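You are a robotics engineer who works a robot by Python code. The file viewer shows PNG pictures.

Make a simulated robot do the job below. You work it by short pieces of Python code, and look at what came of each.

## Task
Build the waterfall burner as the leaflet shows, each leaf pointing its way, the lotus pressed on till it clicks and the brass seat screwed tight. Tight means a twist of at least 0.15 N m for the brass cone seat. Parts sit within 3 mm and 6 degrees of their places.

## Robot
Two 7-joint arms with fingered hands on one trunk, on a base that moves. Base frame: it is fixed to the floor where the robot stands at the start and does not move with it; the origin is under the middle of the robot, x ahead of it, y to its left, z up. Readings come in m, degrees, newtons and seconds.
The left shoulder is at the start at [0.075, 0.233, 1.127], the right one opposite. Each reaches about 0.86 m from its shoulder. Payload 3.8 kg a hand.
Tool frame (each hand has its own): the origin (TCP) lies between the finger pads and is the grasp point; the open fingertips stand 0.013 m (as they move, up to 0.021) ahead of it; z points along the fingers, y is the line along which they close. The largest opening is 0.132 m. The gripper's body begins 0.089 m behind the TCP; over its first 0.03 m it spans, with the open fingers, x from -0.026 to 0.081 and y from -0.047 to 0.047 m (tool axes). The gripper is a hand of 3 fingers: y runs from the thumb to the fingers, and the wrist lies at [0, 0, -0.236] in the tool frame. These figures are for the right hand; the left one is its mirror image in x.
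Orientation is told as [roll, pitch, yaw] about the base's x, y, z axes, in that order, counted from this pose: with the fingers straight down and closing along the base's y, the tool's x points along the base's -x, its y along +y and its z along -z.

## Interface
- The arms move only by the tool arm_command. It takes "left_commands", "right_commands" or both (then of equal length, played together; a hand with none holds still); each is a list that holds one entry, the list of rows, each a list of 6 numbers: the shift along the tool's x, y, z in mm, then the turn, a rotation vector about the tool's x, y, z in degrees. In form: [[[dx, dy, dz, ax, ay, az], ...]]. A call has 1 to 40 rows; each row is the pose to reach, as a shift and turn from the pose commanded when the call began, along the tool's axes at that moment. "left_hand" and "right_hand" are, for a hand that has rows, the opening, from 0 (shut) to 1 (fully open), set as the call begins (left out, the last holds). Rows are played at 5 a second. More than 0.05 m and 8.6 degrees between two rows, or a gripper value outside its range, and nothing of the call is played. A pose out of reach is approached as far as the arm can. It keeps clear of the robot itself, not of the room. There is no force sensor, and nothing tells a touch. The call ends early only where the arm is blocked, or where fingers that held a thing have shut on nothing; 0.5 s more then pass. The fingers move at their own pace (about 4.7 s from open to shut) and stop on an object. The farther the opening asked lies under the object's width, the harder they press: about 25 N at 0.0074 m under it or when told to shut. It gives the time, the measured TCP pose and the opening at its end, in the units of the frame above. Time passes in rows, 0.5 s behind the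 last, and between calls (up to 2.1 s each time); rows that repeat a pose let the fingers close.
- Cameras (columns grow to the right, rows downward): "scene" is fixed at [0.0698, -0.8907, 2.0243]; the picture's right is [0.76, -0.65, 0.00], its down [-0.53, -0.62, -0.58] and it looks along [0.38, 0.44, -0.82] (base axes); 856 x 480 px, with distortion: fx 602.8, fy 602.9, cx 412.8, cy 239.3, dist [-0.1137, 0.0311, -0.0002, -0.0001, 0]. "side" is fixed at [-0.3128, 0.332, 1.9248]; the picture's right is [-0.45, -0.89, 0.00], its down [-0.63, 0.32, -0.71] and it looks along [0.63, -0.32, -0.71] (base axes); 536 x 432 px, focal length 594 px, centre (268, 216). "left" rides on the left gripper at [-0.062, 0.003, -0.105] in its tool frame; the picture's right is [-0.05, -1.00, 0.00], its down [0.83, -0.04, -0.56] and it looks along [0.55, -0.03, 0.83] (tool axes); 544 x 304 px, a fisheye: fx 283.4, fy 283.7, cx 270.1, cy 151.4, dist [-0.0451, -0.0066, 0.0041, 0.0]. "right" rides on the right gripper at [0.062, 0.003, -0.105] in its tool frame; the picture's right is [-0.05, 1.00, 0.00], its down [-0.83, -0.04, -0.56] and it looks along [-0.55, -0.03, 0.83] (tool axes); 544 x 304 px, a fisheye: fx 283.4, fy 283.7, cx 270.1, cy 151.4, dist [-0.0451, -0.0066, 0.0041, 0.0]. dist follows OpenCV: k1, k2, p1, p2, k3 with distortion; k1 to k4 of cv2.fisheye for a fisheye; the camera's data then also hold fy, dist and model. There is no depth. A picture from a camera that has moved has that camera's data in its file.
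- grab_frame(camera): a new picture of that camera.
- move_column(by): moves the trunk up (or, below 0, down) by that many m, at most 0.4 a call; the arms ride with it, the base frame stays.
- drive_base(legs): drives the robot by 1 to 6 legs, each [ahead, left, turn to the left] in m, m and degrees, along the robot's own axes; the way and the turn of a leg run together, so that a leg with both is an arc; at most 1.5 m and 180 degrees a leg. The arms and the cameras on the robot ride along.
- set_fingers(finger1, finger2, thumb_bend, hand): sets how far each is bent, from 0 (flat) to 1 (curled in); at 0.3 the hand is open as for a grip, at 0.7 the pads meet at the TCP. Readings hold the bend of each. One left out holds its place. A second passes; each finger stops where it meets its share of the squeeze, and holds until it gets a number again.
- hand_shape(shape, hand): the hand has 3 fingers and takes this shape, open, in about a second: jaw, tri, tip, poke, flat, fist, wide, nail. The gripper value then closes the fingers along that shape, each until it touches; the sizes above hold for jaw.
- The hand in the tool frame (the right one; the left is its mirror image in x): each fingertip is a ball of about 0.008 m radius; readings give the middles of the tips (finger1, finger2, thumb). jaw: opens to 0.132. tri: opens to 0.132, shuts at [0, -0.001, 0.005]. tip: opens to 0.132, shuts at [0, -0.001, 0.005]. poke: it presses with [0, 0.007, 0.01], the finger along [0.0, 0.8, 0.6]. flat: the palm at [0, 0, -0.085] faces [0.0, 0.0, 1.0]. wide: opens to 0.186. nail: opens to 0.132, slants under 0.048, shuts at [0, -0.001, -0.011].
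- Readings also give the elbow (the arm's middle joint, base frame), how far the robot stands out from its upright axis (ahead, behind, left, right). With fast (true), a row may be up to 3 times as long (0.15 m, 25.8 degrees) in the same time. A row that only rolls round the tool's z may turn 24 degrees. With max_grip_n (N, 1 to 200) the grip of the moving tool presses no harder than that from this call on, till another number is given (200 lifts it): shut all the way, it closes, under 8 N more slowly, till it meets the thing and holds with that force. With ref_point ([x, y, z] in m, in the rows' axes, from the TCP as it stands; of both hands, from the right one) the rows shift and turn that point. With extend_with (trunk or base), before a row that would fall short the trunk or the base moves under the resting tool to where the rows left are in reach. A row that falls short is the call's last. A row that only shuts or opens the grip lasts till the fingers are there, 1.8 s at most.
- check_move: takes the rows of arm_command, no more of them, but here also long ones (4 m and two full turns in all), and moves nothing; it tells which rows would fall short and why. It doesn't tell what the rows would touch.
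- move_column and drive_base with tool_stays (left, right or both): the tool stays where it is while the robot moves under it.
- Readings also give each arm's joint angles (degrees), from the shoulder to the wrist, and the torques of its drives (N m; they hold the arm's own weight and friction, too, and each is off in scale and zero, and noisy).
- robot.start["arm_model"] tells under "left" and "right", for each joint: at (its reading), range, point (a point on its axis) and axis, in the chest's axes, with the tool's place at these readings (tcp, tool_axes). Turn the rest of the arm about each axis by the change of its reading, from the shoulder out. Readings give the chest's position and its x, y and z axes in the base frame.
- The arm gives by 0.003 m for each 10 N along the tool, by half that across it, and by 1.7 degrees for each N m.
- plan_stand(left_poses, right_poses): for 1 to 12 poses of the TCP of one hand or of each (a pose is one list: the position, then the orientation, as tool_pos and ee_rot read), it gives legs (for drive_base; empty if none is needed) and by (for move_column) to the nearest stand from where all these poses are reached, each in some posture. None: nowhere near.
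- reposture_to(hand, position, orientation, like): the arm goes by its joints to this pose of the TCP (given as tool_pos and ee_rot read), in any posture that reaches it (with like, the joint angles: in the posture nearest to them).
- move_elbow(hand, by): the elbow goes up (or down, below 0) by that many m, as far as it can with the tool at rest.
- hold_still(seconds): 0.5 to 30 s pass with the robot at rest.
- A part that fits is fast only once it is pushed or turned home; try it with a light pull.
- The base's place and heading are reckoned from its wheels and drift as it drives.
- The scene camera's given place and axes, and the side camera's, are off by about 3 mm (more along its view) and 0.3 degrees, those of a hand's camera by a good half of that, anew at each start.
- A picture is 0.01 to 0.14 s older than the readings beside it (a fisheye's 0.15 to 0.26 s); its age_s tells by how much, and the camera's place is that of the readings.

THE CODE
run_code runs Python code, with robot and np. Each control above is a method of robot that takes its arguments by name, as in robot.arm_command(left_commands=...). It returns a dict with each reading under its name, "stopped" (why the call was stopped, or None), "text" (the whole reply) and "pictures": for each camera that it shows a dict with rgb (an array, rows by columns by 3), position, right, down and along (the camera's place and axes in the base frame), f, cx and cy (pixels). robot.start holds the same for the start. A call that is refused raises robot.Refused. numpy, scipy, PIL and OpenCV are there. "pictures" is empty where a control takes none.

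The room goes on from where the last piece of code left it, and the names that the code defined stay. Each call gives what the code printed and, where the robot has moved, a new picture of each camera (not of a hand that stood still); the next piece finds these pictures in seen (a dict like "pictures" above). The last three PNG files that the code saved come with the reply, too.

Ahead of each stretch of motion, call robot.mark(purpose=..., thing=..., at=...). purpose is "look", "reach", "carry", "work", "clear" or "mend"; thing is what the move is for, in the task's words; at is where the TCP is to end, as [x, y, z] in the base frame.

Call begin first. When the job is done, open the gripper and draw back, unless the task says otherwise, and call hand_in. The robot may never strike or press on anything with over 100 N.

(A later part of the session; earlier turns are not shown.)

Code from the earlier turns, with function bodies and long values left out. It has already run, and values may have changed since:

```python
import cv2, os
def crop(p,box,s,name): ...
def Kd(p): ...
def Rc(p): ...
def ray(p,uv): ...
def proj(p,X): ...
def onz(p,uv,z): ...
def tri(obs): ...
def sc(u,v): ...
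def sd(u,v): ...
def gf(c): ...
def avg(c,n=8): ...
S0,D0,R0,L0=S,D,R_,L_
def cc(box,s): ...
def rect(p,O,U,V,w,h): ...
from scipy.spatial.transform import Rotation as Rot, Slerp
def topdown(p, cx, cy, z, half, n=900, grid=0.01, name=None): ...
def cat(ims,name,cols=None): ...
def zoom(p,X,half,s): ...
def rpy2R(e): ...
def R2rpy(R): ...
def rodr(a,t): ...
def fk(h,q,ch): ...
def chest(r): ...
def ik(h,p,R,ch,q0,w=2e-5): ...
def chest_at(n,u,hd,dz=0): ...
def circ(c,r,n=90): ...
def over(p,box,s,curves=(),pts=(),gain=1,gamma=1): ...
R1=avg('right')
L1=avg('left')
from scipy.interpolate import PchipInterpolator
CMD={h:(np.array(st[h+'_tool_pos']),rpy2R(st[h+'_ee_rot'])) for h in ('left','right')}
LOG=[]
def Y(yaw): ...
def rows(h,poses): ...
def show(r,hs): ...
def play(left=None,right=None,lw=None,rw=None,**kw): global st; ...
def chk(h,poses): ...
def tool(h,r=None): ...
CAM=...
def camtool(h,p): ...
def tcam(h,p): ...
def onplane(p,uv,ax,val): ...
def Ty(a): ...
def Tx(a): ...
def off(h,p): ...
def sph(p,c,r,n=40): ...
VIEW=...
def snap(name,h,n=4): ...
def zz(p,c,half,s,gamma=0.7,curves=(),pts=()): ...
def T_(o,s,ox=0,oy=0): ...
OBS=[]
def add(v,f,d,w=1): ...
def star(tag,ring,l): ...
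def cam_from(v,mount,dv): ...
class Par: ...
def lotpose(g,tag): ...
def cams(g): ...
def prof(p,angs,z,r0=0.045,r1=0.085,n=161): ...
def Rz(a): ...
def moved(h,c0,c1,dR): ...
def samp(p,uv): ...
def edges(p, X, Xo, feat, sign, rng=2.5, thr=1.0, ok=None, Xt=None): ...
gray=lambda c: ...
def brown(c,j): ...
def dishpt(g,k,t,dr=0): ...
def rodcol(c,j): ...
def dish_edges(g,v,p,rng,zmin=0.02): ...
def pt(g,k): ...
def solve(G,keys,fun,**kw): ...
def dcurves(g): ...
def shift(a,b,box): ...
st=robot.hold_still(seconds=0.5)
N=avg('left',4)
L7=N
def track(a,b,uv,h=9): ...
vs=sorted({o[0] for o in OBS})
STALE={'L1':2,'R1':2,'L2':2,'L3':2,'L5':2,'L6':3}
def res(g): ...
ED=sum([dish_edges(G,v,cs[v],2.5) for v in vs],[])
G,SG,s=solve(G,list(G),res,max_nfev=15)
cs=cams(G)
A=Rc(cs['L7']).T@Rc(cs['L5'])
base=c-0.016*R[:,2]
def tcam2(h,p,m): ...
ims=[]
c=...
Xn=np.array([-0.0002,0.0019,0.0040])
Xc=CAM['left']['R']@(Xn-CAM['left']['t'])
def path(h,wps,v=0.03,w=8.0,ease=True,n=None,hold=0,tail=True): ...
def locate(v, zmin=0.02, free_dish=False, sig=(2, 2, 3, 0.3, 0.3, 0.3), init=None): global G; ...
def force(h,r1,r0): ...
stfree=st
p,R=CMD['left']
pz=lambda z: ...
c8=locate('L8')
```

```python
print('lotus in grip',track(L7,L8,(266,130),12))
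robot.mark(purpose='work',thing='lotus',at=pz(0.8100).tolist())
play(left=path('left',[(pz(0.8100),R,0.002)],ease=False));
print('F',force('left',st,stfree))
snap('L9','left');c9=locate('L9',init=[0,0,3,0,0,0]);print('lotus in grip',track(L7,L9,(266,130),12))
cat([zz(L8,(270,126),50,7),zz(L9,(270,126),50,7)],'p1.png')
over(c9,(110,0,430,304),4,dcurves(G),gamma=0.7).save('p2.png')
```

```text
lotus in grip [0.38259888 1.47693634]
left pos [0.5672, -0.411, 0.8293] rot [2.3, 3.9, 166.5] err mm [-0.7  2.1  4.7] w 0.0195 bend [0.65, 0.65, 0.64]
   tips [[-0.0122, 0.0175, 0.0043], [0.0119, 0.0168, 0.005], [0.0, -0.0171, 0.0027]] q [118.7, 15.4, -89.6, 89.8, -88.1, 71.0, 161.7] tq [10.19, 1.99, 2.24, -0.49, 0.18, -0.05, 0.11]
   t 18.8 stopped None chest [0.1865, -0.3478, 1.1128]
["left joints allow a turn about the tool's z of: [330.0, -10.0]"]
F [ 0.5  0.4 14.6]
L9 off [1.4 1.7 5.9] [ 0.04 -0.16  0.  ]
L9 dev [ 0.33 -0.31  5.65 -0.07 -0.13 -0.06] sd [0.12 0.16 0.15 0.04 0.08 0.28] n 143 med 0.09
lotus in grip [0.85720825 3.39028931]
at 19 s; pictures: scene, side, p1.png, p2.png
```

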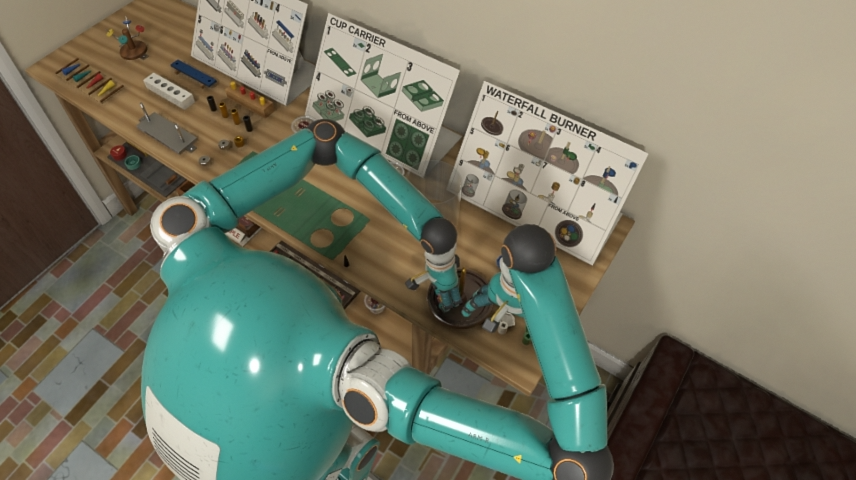

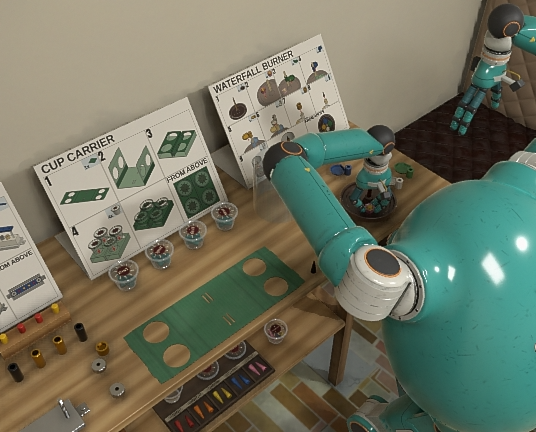

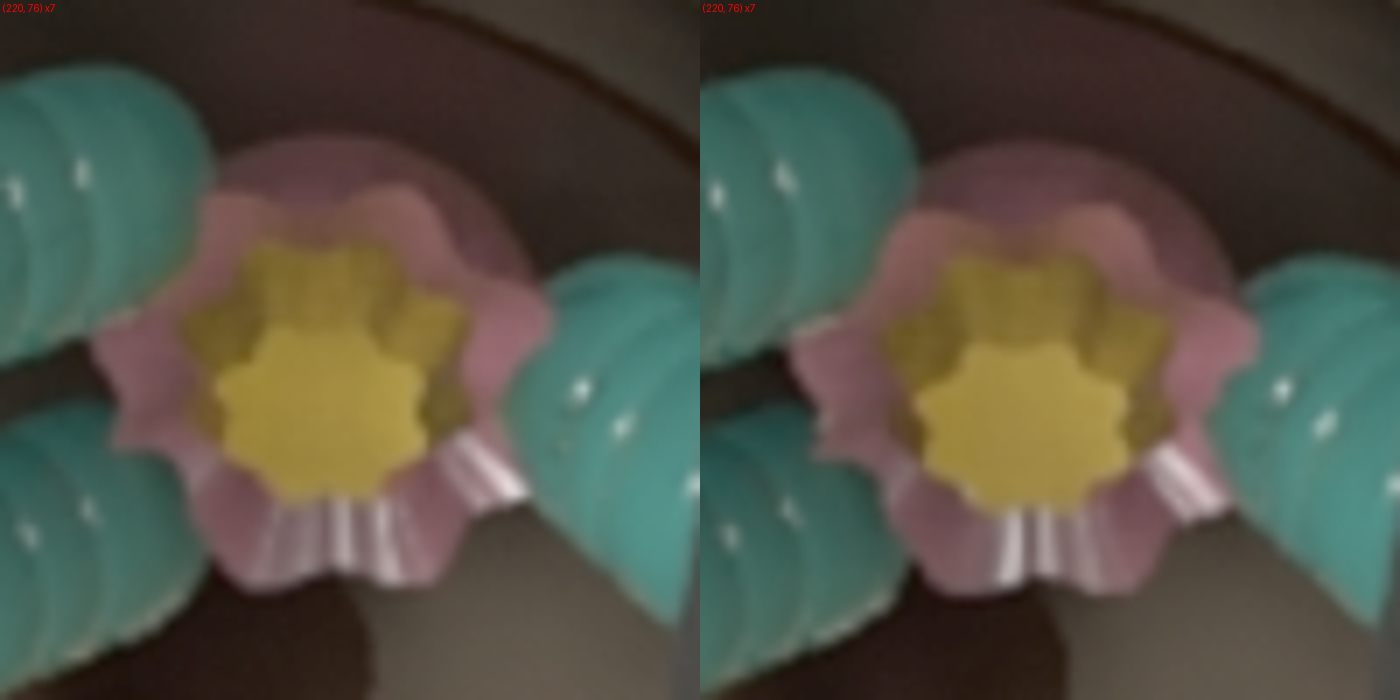

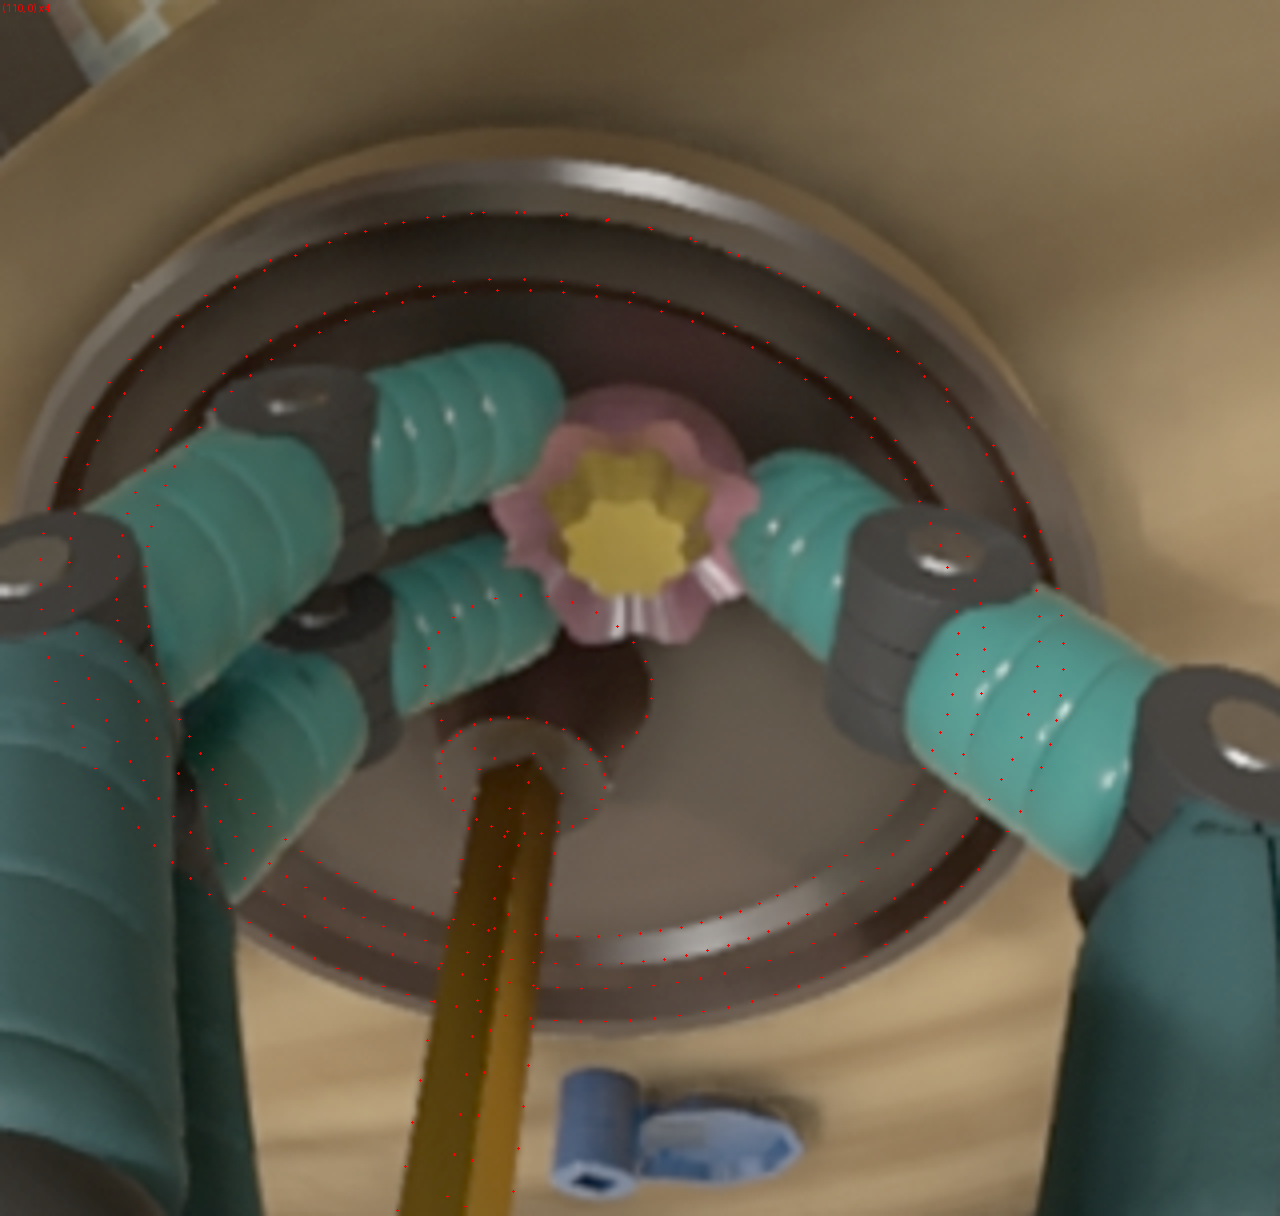

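```python
def fitlot(c,f,tops,bots,pets,fix):
    O=[((0,i),f(*u)) for i,u in enumerate(tops) if u]+[((1,i),f(*u)) for i,u in enumerate(bots) if u]+[((2,i),f(*u)) for i,u in enumerate(pets) if u]
    g=dict(G);g['lot2']=np.array([*G['pin'][:2],831,0,0,149.])
    def r(g):
        o=[(proj(c,pt(g,('lot2',)+k))-uv)/0.5 for k,uv in O]
        if fix:o+=[(g['lot2'][:2]-G['pin'][:2])/0.2,g['lot2'][3:5]/1.0]
        return np.concatenate(o)
    g,sg,s=solve(g,['lot2'],r);print(g['lot2'].round(2),sg['lot2'].round(2),np.std(s.fun).round(2))
for fix in (0,1):
    fitlot(c9,T_((220,76),7,700),[(1065,343),(1125,392),(1128,462),(1073,513),(985,510),(920,462),(915,392),(975,343)],[(1085,255),(1173,322),(1175,430),0,0,(890,440),(878,338),(955,256)],[(1115,203),(1262,335),0,(1135,592),(950,592),0,(788,350),(915,212)],fix)
    fitlot(c8,T_((220,76),7,0),[(360,328),(422,378),(426,447),(372,498),(285,500),(220,452),(214,380),(272,328)],[(383,240),(470,308),(472,415),0,0,(188,430),(175,325),(255,242)],[(415,186),(555,318),0,(432,582),(250,585),0,(88,340),(212,192)],fix)
for zt in (0.8025,0.8045):
    cv=[circ([*G['dish'][:2]*1e-3,zt],0.075,150)]
ims=[zz(c9,G['blue']*1e-3+[0.004,0.012,-0.012],34,9,curves=[circ(G['blue']*1e-3,0.0095,30),circ(G['blue']*1e-3-[0,0,0.025],0.0095,30)]),zz(cs['L5'],G['white']*1e-3+[0.02,-0.01,-0.012],34,9,curves=[circ(G[k]*1e-3-[0,0,d],0.0095,30) for k in('white','green') for d in(0,0.025)])]
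cat(ims,'p3.png')
```

```text
[ 5.6827e+02 -4.1528e+02  8.3213e+02 -2.7000e-01  8.2000e-01  1.4956e+02] [0.45 0.14 0.71 1.01 0.98 0.44] 1.01
[ 5.6718e+02 -4.1545e+02  8.3339e+02 -9.9000e-01 -4.6000e-01  1.4982e+02] [0.43 0.13 0.69 1.02 1.01 0.48] 1.03
[ 5.6784e+02 -4.1516e+02  8.3280e+02 -9.0000e-02  7.9000e-01  1.4969e+02] [0.2  0.08 0.34 0.72 0.77 0.42] 0.99
[ 5.6752e+02 -4.1553e+02  8.3287e+02 -6.1000e-01 -4.4000e-01  1.4992e+02] [0.26 0.09 0.42 0.8  0.72 0.45] 1.08
at 19 s; pictures: p3.png
```

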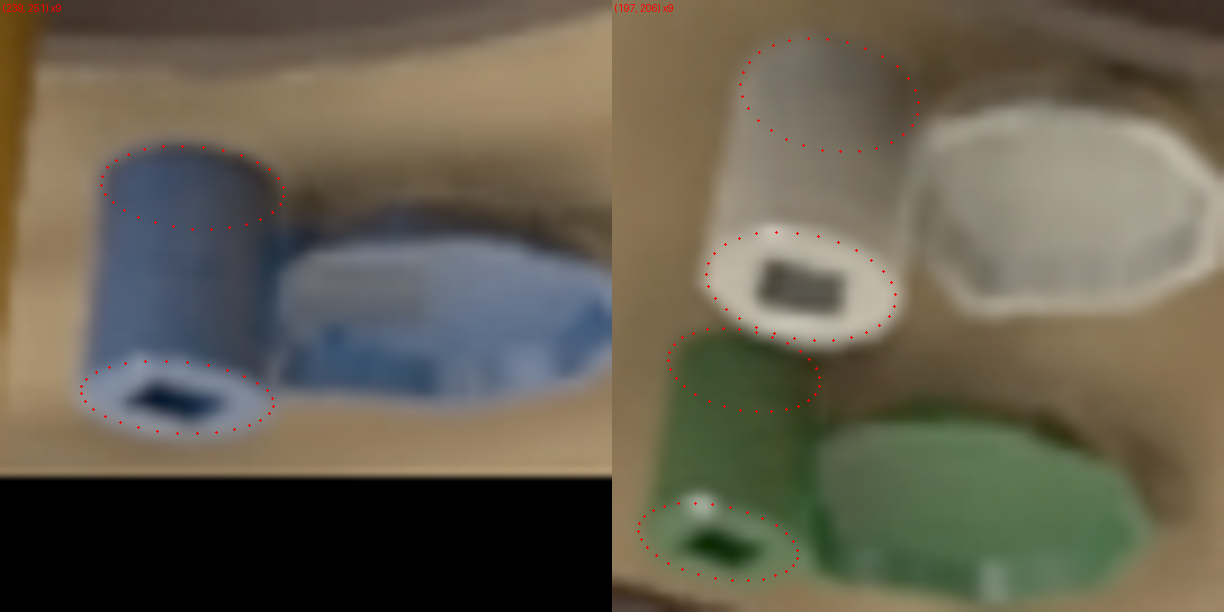

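```python
d=G['dish'][:2]*1e-3
obs=[(cs['L3'],cc((140,150),7),[(620,92),(760,143),(900,228),(1030,358)]),(cs['L2'],cc((160,120),7),[(600,70),(750,56),(900,72),(1050,125)]),(cs['L5'],cc((170,10),6),[(560,62),(740,38),(900,60)]),(c9,cc((110,0),4),[(380,150),(550,127),(700,146),(850,212)])]
for z in (0.800,0.802,0.804,0.806):
    print(z,[np.round([1e3*np.linalg.norm(onz(c,f(*u),z)[:2]-d) for u in us],1).tolist() for c,f,us in obs])
# lotus foot on the table, in two views, and now
l0=G['lot0'][:2]*1e-3
for z in (0.800,0.802,0.804,0.806):
    print(z,[round(1e3*np.linalg.norm(onz(c,u,z)[:2]-l0),1) for c,u in [(cs['L3'],T_((230,86),8,640)(970,56)),(cs['L3'],T_((230,86),8,640)(1100,100)),(cs['L3'],T_((230,86),8,640)(840,98)),(cs['L2'],T_((231,45),8)(325,124)),(cs['L2'],T_((231,45),8)(400,143))]])
for z in (0.8124,0.8144,0.8164,0.8184): print(z,1e3*np.linalg.norm(onz(c9,T_((220,76),7,700)(1040,141),z)[:2]-G['pin'][:2]*1e-3))
```

```text
0.8 [[68.0, 69.1, 69.6, 70.3], [69.5, 70.3, 71.1, 71.7], [73.4, 74.3, 74.7], [73.4, 73.4, 74.0, 74.4]]
0.802 [[69.7, 70.6, 70.9, 71.1], [70.6, 71.4, 72.2, 72.5], [73.8, 74.6, 75.0], [73.7, 73.9, 74.4, 74.8]]
0.804 [[71.3, 72.2, 72.3, 72.0], [71.6, 72.5, 73.2, 73.4], [74.1, 74.9, 75.3], [74.1, 74.3, 74.9, 75.1]]
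0.806 [[73.0, 73.8, 73.6, 72.9], [72.7, 73.6, 74.2, 74.3], [74.5, 75.3, 75.5], [74.4, 74.8, 75.4, 75.5]]
0.8 [np.float64(8.5), np.float64(9.7), np.float64(9.6), np.float64(10.7), np.float64(11.1)]
0.802 [np.float64(9.5), np.float64(10.2), np.float64(10.1), np.float64(11.2), np.float64(11.5)]
0.804 [np.float64(10.4), np.float64(10.8), np.float64(10.7), np.float64(11.8), np.float64(11.9)]
0.806 [np.float64(11.4), np.float64(11.4), np.float64(11.4), np.float64(12.3), np.float64(12.4)]
0.8124 8.123788730647124
0.8144 9.09833614596143
0.8164 10.074215754471124
0.8184 11.05107463862076
at 19 s; pictures: none, as the robot has not moved
```

```python
p,R=CMD['left']
robot.mark(purpose='work',thing='lotus',at=(p-[0,0,0.004]).tolist())
play(left=path('left',[(p-[0,0,0.004],R,0.0015)],ease=False),lw=0,max_grip_n=30);
print('F',force('left',st,stfree))
snap('L10','left');c10=locate('L10',init=[0,0,8,0,0,0]);dd=track(L9,L10,(266,134),12);print('lotus in grip',dd)
def lotz(c,dd):
    uv=proj(c9,[*G['pin'][:2]*1e-3,0.8342])+dd;zs=np.linspace(0.82,0.85,601);e=np.linalg.norm(proj(c,np.c_[zs*0+G['pin'][0]*1e-3,zs*0+G['pin'][1]*1e-3,zs])-uv,axis=1);return zs[e.argmin()]-0.8342,e.min()
print(lotz(c10,dd))
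cat([zz(L9,(270,126),50,7),zz(L10,(270,126),50,7)],'p1.png')
```

```text
left pos [0.5691, -0.4117, 0.8291] rot [2.5, 3.9, 166.6] err mm [1.2 1.4 8.5] w 0.0211 bend [0.65, 0.65, 0.64]
   tips [[-0.0122, 0.0175, 0.0043], [0.012, 0.0167, 0.004], [0.0, -0.0171, 0.0027]] q [118.6, 15.4, -89.7, 89.7, -88.2, 70.9, 161.7] tq [8.29, 1.27, 0.81, -0.37, 0.27, -0.26, 0.05]
   t 19.7 stopped None chest [0.1861, -0.3476, 1.1128]
["left joints allow a turn about the tool's z of: [330.0, -10.0]"]
F [ 0.4  1.5 19.9]
L10 off [0.3 1.4 9.6] [ 0.06 -0.36  0.01]
L10 dev [ 0.46 -0.19  8.99 -0.11 -0.11 -0.13] sd [0.13 0.18 0.15 0.05 0.08 0.31] n 147 med 0.12
lotus in grip [-0.18144226  0.79542542]
(np.float64(4.999999999988347e-05), np.float64(0.2697539038915111))
at 20 s; pictures: scene, side, p1.png
```

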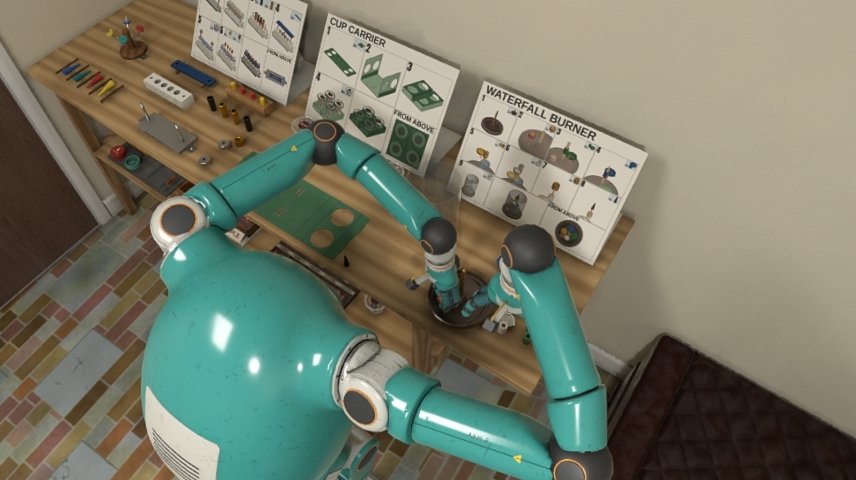

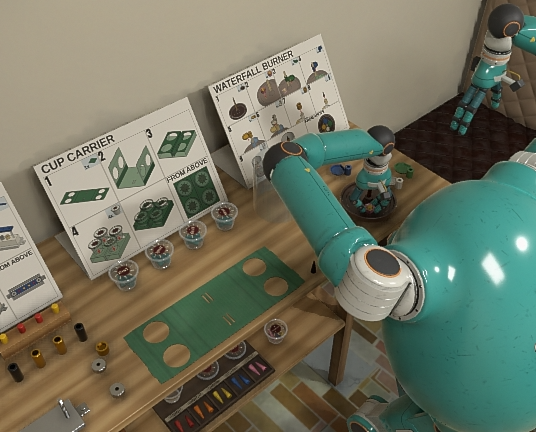

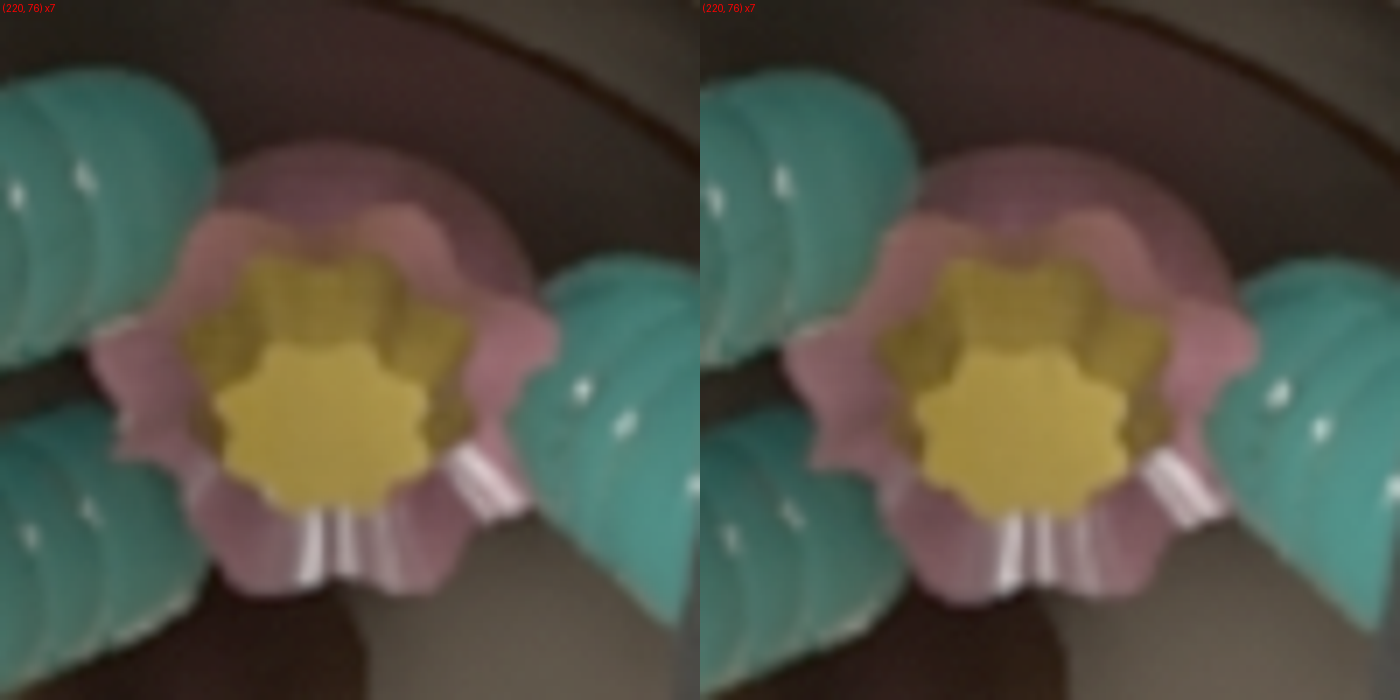

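```python
def wrench(h,r1,r0):
    q=np.array(r1[h+'_joint angles']);ch=chest(r1);p,R,_=fk(h,q,ch);J=[]
    for i in range(7):
        d=np.zeros(7);d[i]=.1;p1,R1_,_=fk(h,q+d,ch);J.append(np.r_[p1-p,Rot.from_matrix(R1_@R.T).as_rotvec()]/np.radians(.1))
    dt=np.array(r1[h+'_joint torques'])-r0[h+'_joint torques'];w=1/np.array([.4,.3,.2,.15,.05,.06,.03])
    return (-np.linalg.lstsq(np.array(J)*w[:,None],dt*w,rcond=None)[0]).round(2)
print(wrench('left',st,LOG[-3][1]),wrench('left',LOG[-2][1],LOG[-3][1]))
tt=CAM['left']['t']+[0.0013,0,0.0022]
for c in st['left_fingertips']:print(c10['position']+Rc(c10).T@CAM['left']['R']@(np.array(c)-tt))
for z in (0.932,0.945):print('rod in tool',tt+CAM['left']['R'].T@Rc(c10)@(np.array([*G['dish'][:2]*1e-3,z])-c10['position']))
R2=avg('right',4)
cat([over(R2,(340,70,430,160),9,gamma=0.6),over(avg('side',4),(335,140,405,230),9,gamma=0.7)],'p4.png')
```

```text
[ 0.19  1.09 18.78  0.1   0.04  0.03] [ 0.73  0.72 13.48 -0.1   0.18 -0.05]
[ 0.55288119 -0.42788318  0.82690586]
[ 0.57654526 -0.43270019  0.82867817]
[ 0.57275603 -0.3970239   0.82789743]
rod in tool [ 0.04348741  0.01743847 -0.09759436]
rod in tool [ 0.04429567  0.01795048 -0.1105601 ]
at 20 s; pictures: p4.png
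```

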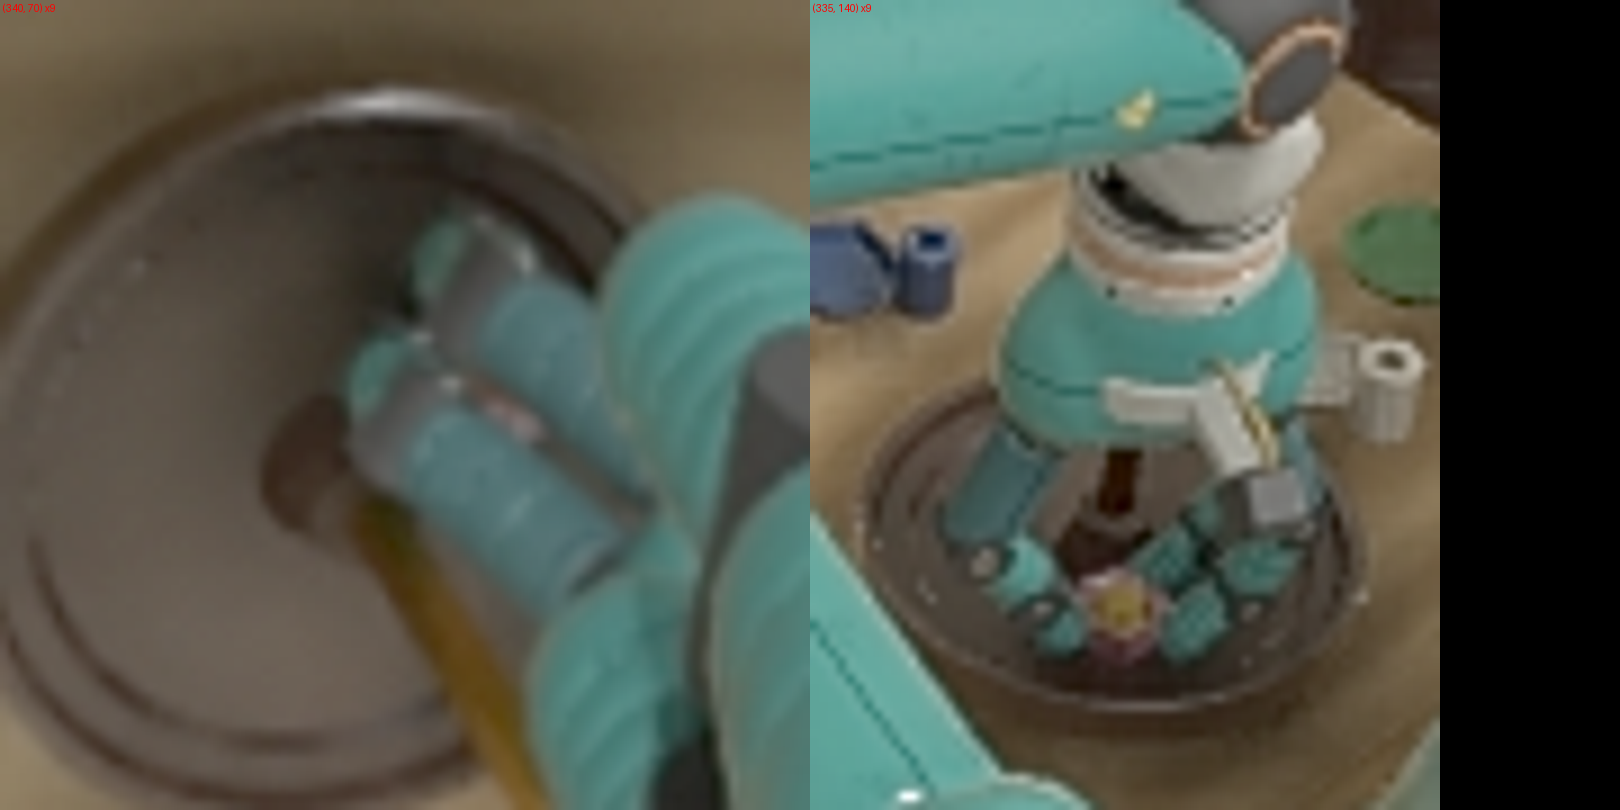

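```python
p,R=CMD['left']
robot.mark(purpose='work',thing='lotus',at=(p-[0,0,0.006]).tolist())
play(left=path('left',[(p-[0,0,0.006],R,0.002)],ease=False));
print('F',force('left',st,stfree),wrench('left',st,stfree))
snap('L11','left');c11=locate('L11',init=[0,0,13,0,0,0],sig=(2,2,20,.3,.3,.3));dd=track(L9,L11,(266,134),12);print('lotus in grip',dd,lotz(c11,dd))
cat([zz(L10,(270,126),50,7),zz(L11,(270,126),50,7)],'p1.png')
```

```text
left pos [0.5698, -0.4117, 0.8262] rot [2.3, 4.0, 166.7] err mm [ 1.9  1.4 11.6] w 0.0225 bend [0.66, 0.66, 0.63]
   tips [[-0.0123, 0.0159, 0.0025], [0.0121, 0.0151, 0.0044], [-0.0002, -0.0176, 0.0032]] q [118.4, 15.1, -89.7, 89.4, -88.4, 70.7, 161.6] tq [5.56, -0.39, -1.84, -0.83, -0.2, -0.68, 0.09]
   t 20.8 stopped None chest [0.1855, -0.348, 1.1125]
["left joints allow a turn about the tool's z of: [330.0, -10.0]"]
F [-2.4  3.9 30.3] [-0.51  2.79 29.97  0.24  0.5  -0.07]
L11 off [-0.7  0.6 13.6] [-0.02 -0.3   0.03]
L11 dev [ 0.6  -0.85 13.51 -0.21 -0.25 -0.14] sd [0.12 0.17 0.14 0.04 0.08 0.3 ] n 154 med 0.1
lotus in grip [1.10949707 2.28199768] (np.float64(-1.1102230246251565e-16), np.float64(0.25074319886371155))
at 21 s; pictures: scene, side, p1.png
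```

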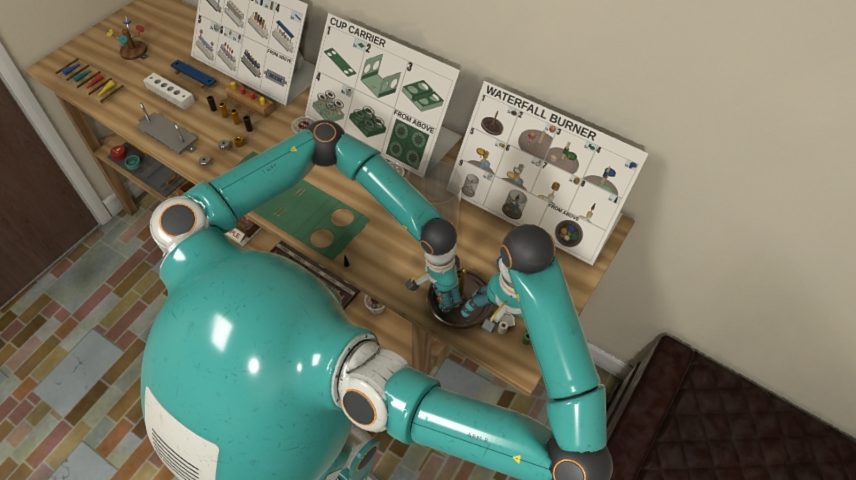

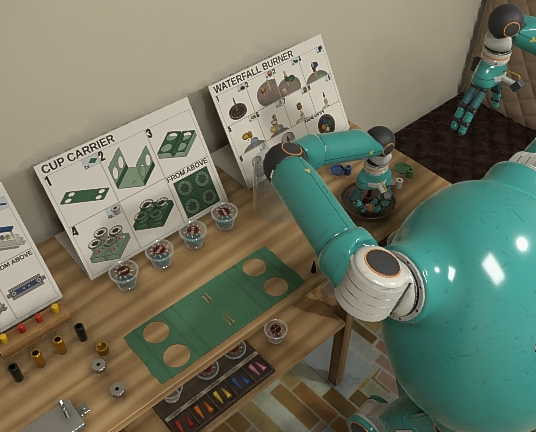

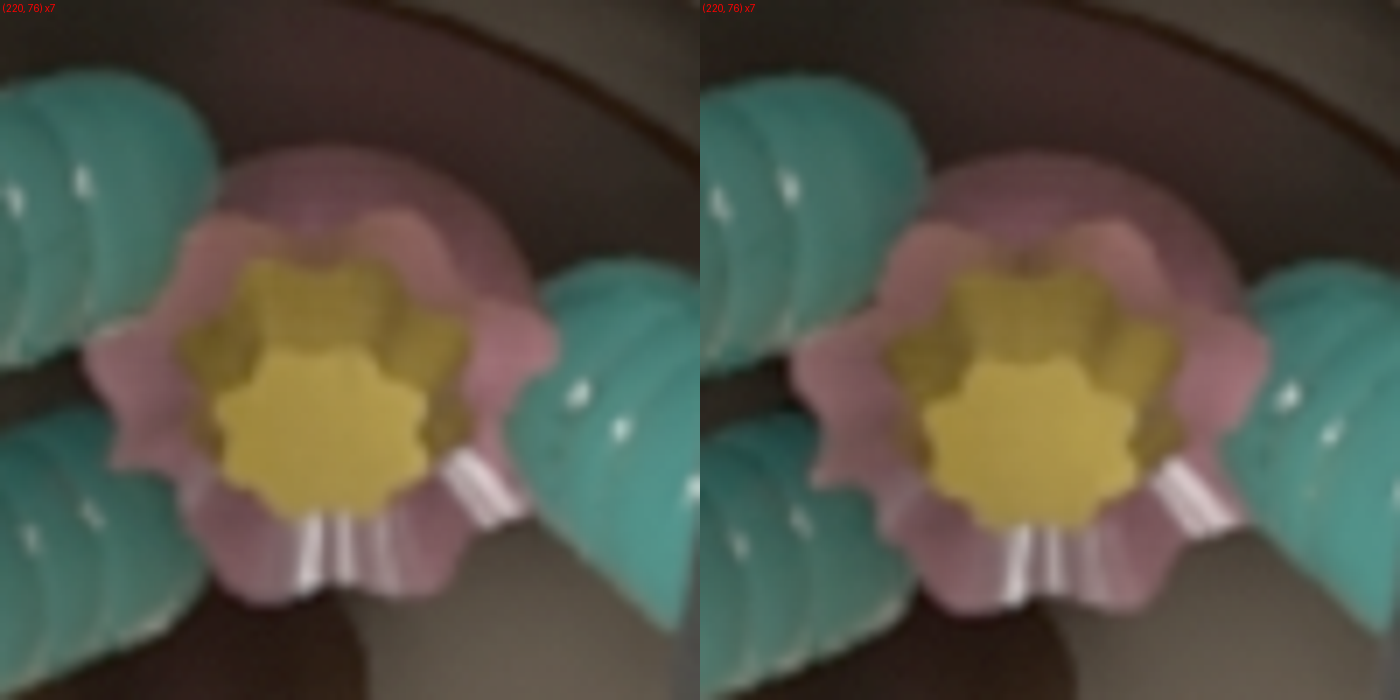

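```python
p,R=CMD['left'];p_un=p+[0,0,0.0135]
robot.mark(purpose='work',thing='lotus',at=(p_un+[0,0,0.003]).tolist())
play(left=path('left',[(p_un,R,0.005),(p_un+[0,0,0.003],R,0.0015)],ease=False));
print('F',force('left',st,stfree),wrench('left',st,stfree))
snap('L12','left');c12=locate('L12',init=[0,0,-1.5,0,0,0],sig=(3,3,20,2,2,1));dd=track(L9,L12,(266,134),12);print('lotus in grip',dd,lotz(c12,dd))
print('blue shift',track(L11,L12,(262,286),8) if False else shift(L11,L12,(240,262,320,302)))
cat([over(L11,(110,10,410,304),3,gamma=0.7),over(L12,(110,10,410,304),3,gamma=0.7)],'p1.png')
```

```text
left pos [0.5676, -0.4124, 0.8304] rot [2.2, 3.6, 166.6] err mm [-0.3  0.7 -0.7] w 0.0219 bend [0.66, 0.66, 0.64]
   tips [[-0.0124, 0.0161, 0.0039], [0.0115, 0.0161, 0.0042], [-0.0002, -0.0176, 0.0032]] q [119.5, 15.3, -90.3, 89.6, -87.1, 70.4, 161.6] tq [14.86, 3.69, 6.67, -1.34, 0.06, 0.09, 0.07]
   t 22.1 stopped None chest [0.1866, -0.3494, 1.1122]
["left joints allow a turn about the tool's z of: [330.0, -10.0]"]
F [ 0.7 -0.9  0.2] [ 0.97  0.05  0.29 -0.24  0.09 -0.05]
L12 off [-1.1 -0.1 -0.7] [0.31 0.1  0.04]
L12 dev [ 0.4  -0.41 -0.86  0.01  0.11 -0.54] sd [0.22 0.33 0.15 0.05 0.08 0.58] n 151 med 0.1
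lotus in grip [1.18310547 0.21911621] (np.float64(0.00019999999999986695), np.float64(0.9951960997023702))
blue shift [ 0.03 -0.73]
at 22 s; pictures: scene, side, p1.png
```

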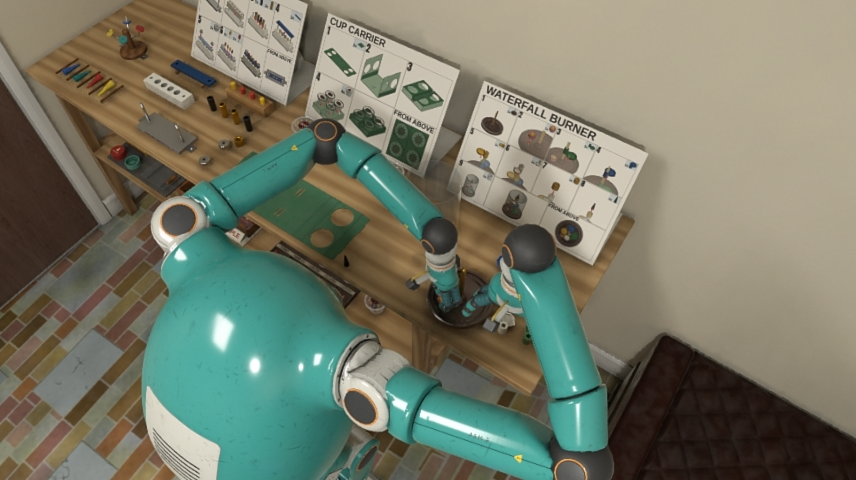

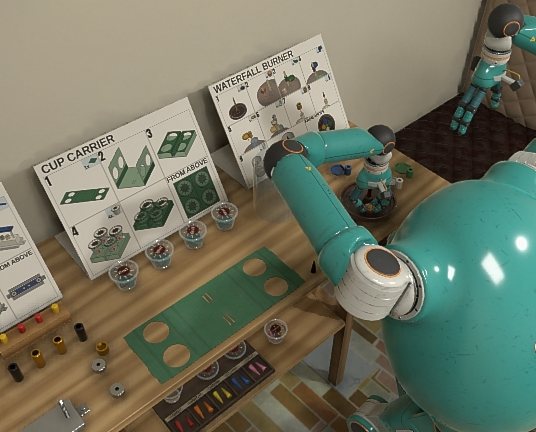

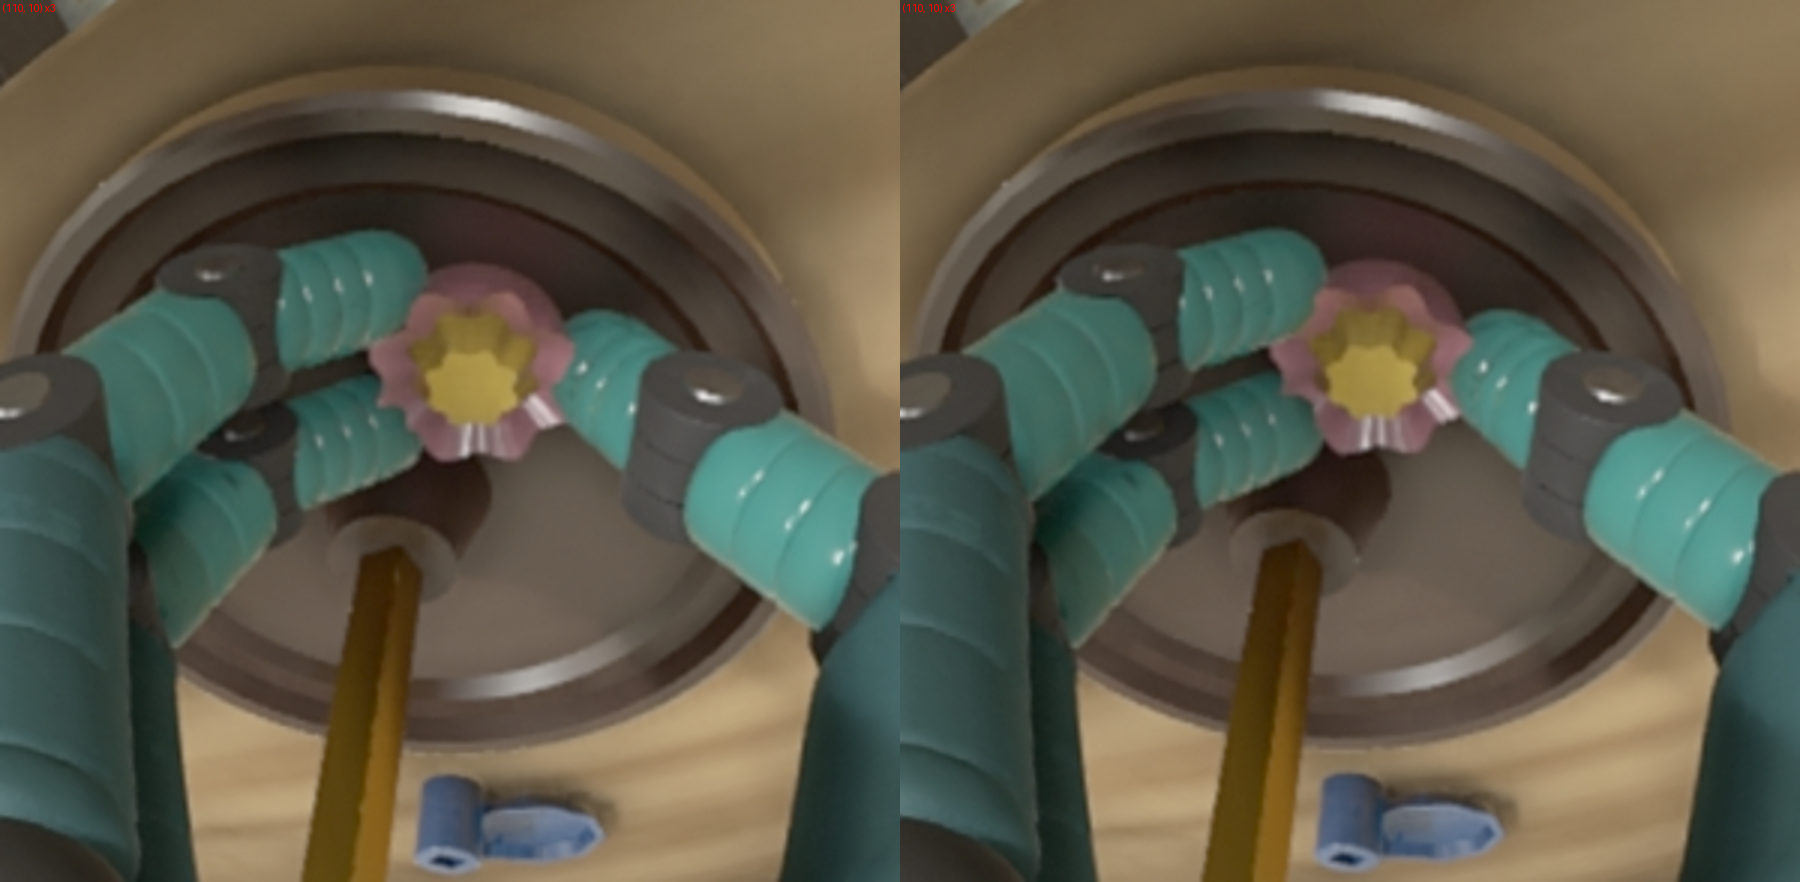

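```python
p,R=CMD['left']
robot.mark(purpose='work',thing='lotus',at=(p+[0,0,0.0035]).tolist())
play(left=path('left',[(p+[0,0,0.0035],R,0.0018)],ease=False));
print('F',force('left',st,stfree),wrench('left',st,stfree))
snap('L13','left');c13=locate('L13',init=[0,0,-1.5,0,0,0],sig=(3,3,20,2,2,1));dd=track(L9,L13,(266,134),12);print('lotus in grip',dd,lotz(c13,dd))
print('blue shift',shift(L12,L13,(240,262,320,302)))
cat([over(L12,(110,10,410,304),3,gamma=0.7),over(c13,(110,10,410,304),3,dcurves(G),gamma=0.7)],'p1.png')
```

```text
left pos [0.568, -0.4112, 0.831] rot [2.2, 3.5, 166.6] err mm [ 0.1  1.9 -3.6] w 0.0212 bend [0.65, 0.65, 0.64]
   tips [[-0.0124, 0.0161, 0.0039], [0.012, 0.0162, 0.0046], [-0.0002, -0.0176, 0.0032]] q [119.6, 15.4, -90.1, 89.7, -87.0, 70.6, 161.6] tq [16.97, 4.93, 8.32, -1.63, 0.11, 0.08, 0.05]
   t 22.8 stopped None chest [0.1868, -0.3494, 1.1122]
["left joints allow a turn about the tool's z of: [330.0, -10.0]"]
F [ 1.1 -1.3 -5.6] [ 0.82 -1.27 -5.58  0.   -0.07 -0.01]
L13 off [-1.2  0.3 -2.6] [ 0.23  0.16 -0.1 ]
L13 dev [ 0.33 -0.57 -3.96  0.08  0.12 -0.25] sd [0.22 0.35 0.16 0.05 0.09 0.59] n 156 med 0.11
lotus in grip [ 0.92500305 -0.35926056] (np.float64(0.00019999999999986695), np.float64(0.26930214931209245))
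blue shift [-0.22  0.  ]
at 23 s; pictures: scene, side, p1.png
```

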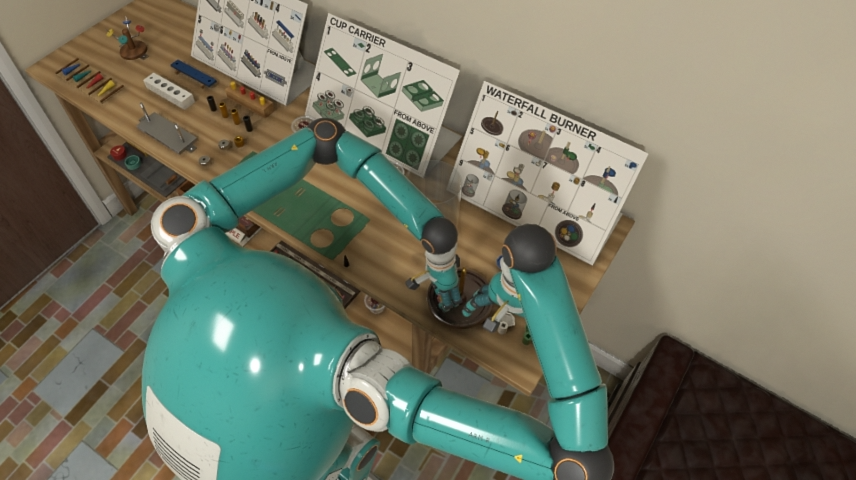

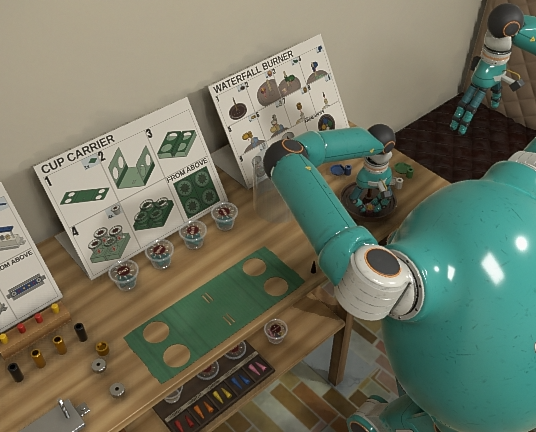

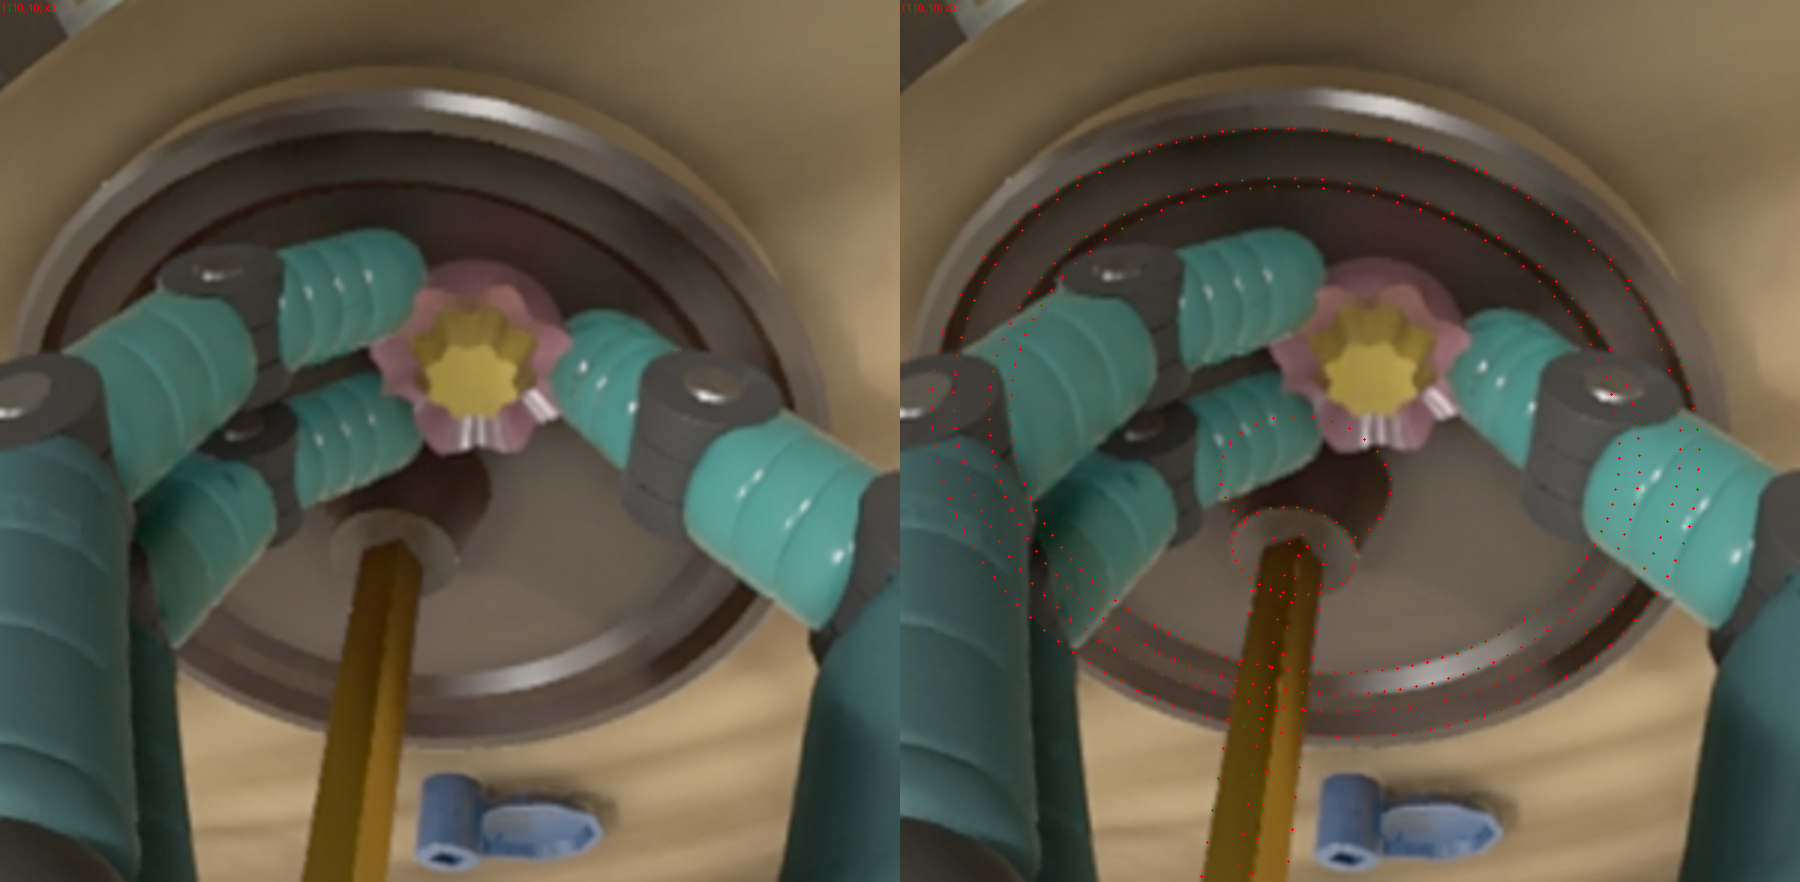

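```python
cs=cams(G)
def leafcv(c,yaw,d,r,zr,R=np.eye(3)):
    A=R@Rz(yaw);sq=np.array([[1,1,0],[1,-1,0],[-1,-1,0],[-1,1,0]])*0.0043
    return [c+x@A.T for x in (circ([0,0,0],0.01,30),circ([0,0,-0.025],0.01,30),circ([d,0,zr],r,40),sq)]
LF=dict(green=(11,0.032,0.022,-0.008),white=(22,0.027,0.017,-0.008),yellow=(14,0.029,0.019,-0.008),blue=(58,0.031,0.021,-0.008))
def lcv(k): return leafcv(G[k]*1e-3,*LF[k])
def lcen(k): return G[k]*1e-3+Rz(LF[k][0])@[0.02,0,-0.01]
cat([zz(cs[v],lcen(k),hf,s,0.8,lcv(k)) for k in('green','white') for v,hf,s in(('L1',24,10),('R1',24,10),('L5',34,7))],'p1.png',3)
cat([zz(c,lcen(k),hf,s,0.8,lcv(k)) for k,c,hf,s in(('blue',cs['L7'],34,7),('blue',cs['R1'],24,10),('blue',cs['L2'],34,7),('yellow',cs['L1'],24,10),('yellow',cs['R1'],24,10),('blue',c9,34,7))],'p2.png',3)
a=cc((0,290),6)
for n,u,z in [('seat',(611,338),0.822),('nut1',(592,447),0.815),('nut2',(702,593),0.815),('black',(473,217),0.843),('brass',(344,296),0.843)]:print(n,onz(D0,a(*u),z).round(3))
```

```text
seat [0.48  0.331 0.822]
nut1 [0.444 0.349 0.815]
nut2 [0.371 0.331 0.815]
black [0.537 0.362 0.843]
brass [0.525 0.411 0.843]
at 23 s; pictures: p1.png, p2.png
```

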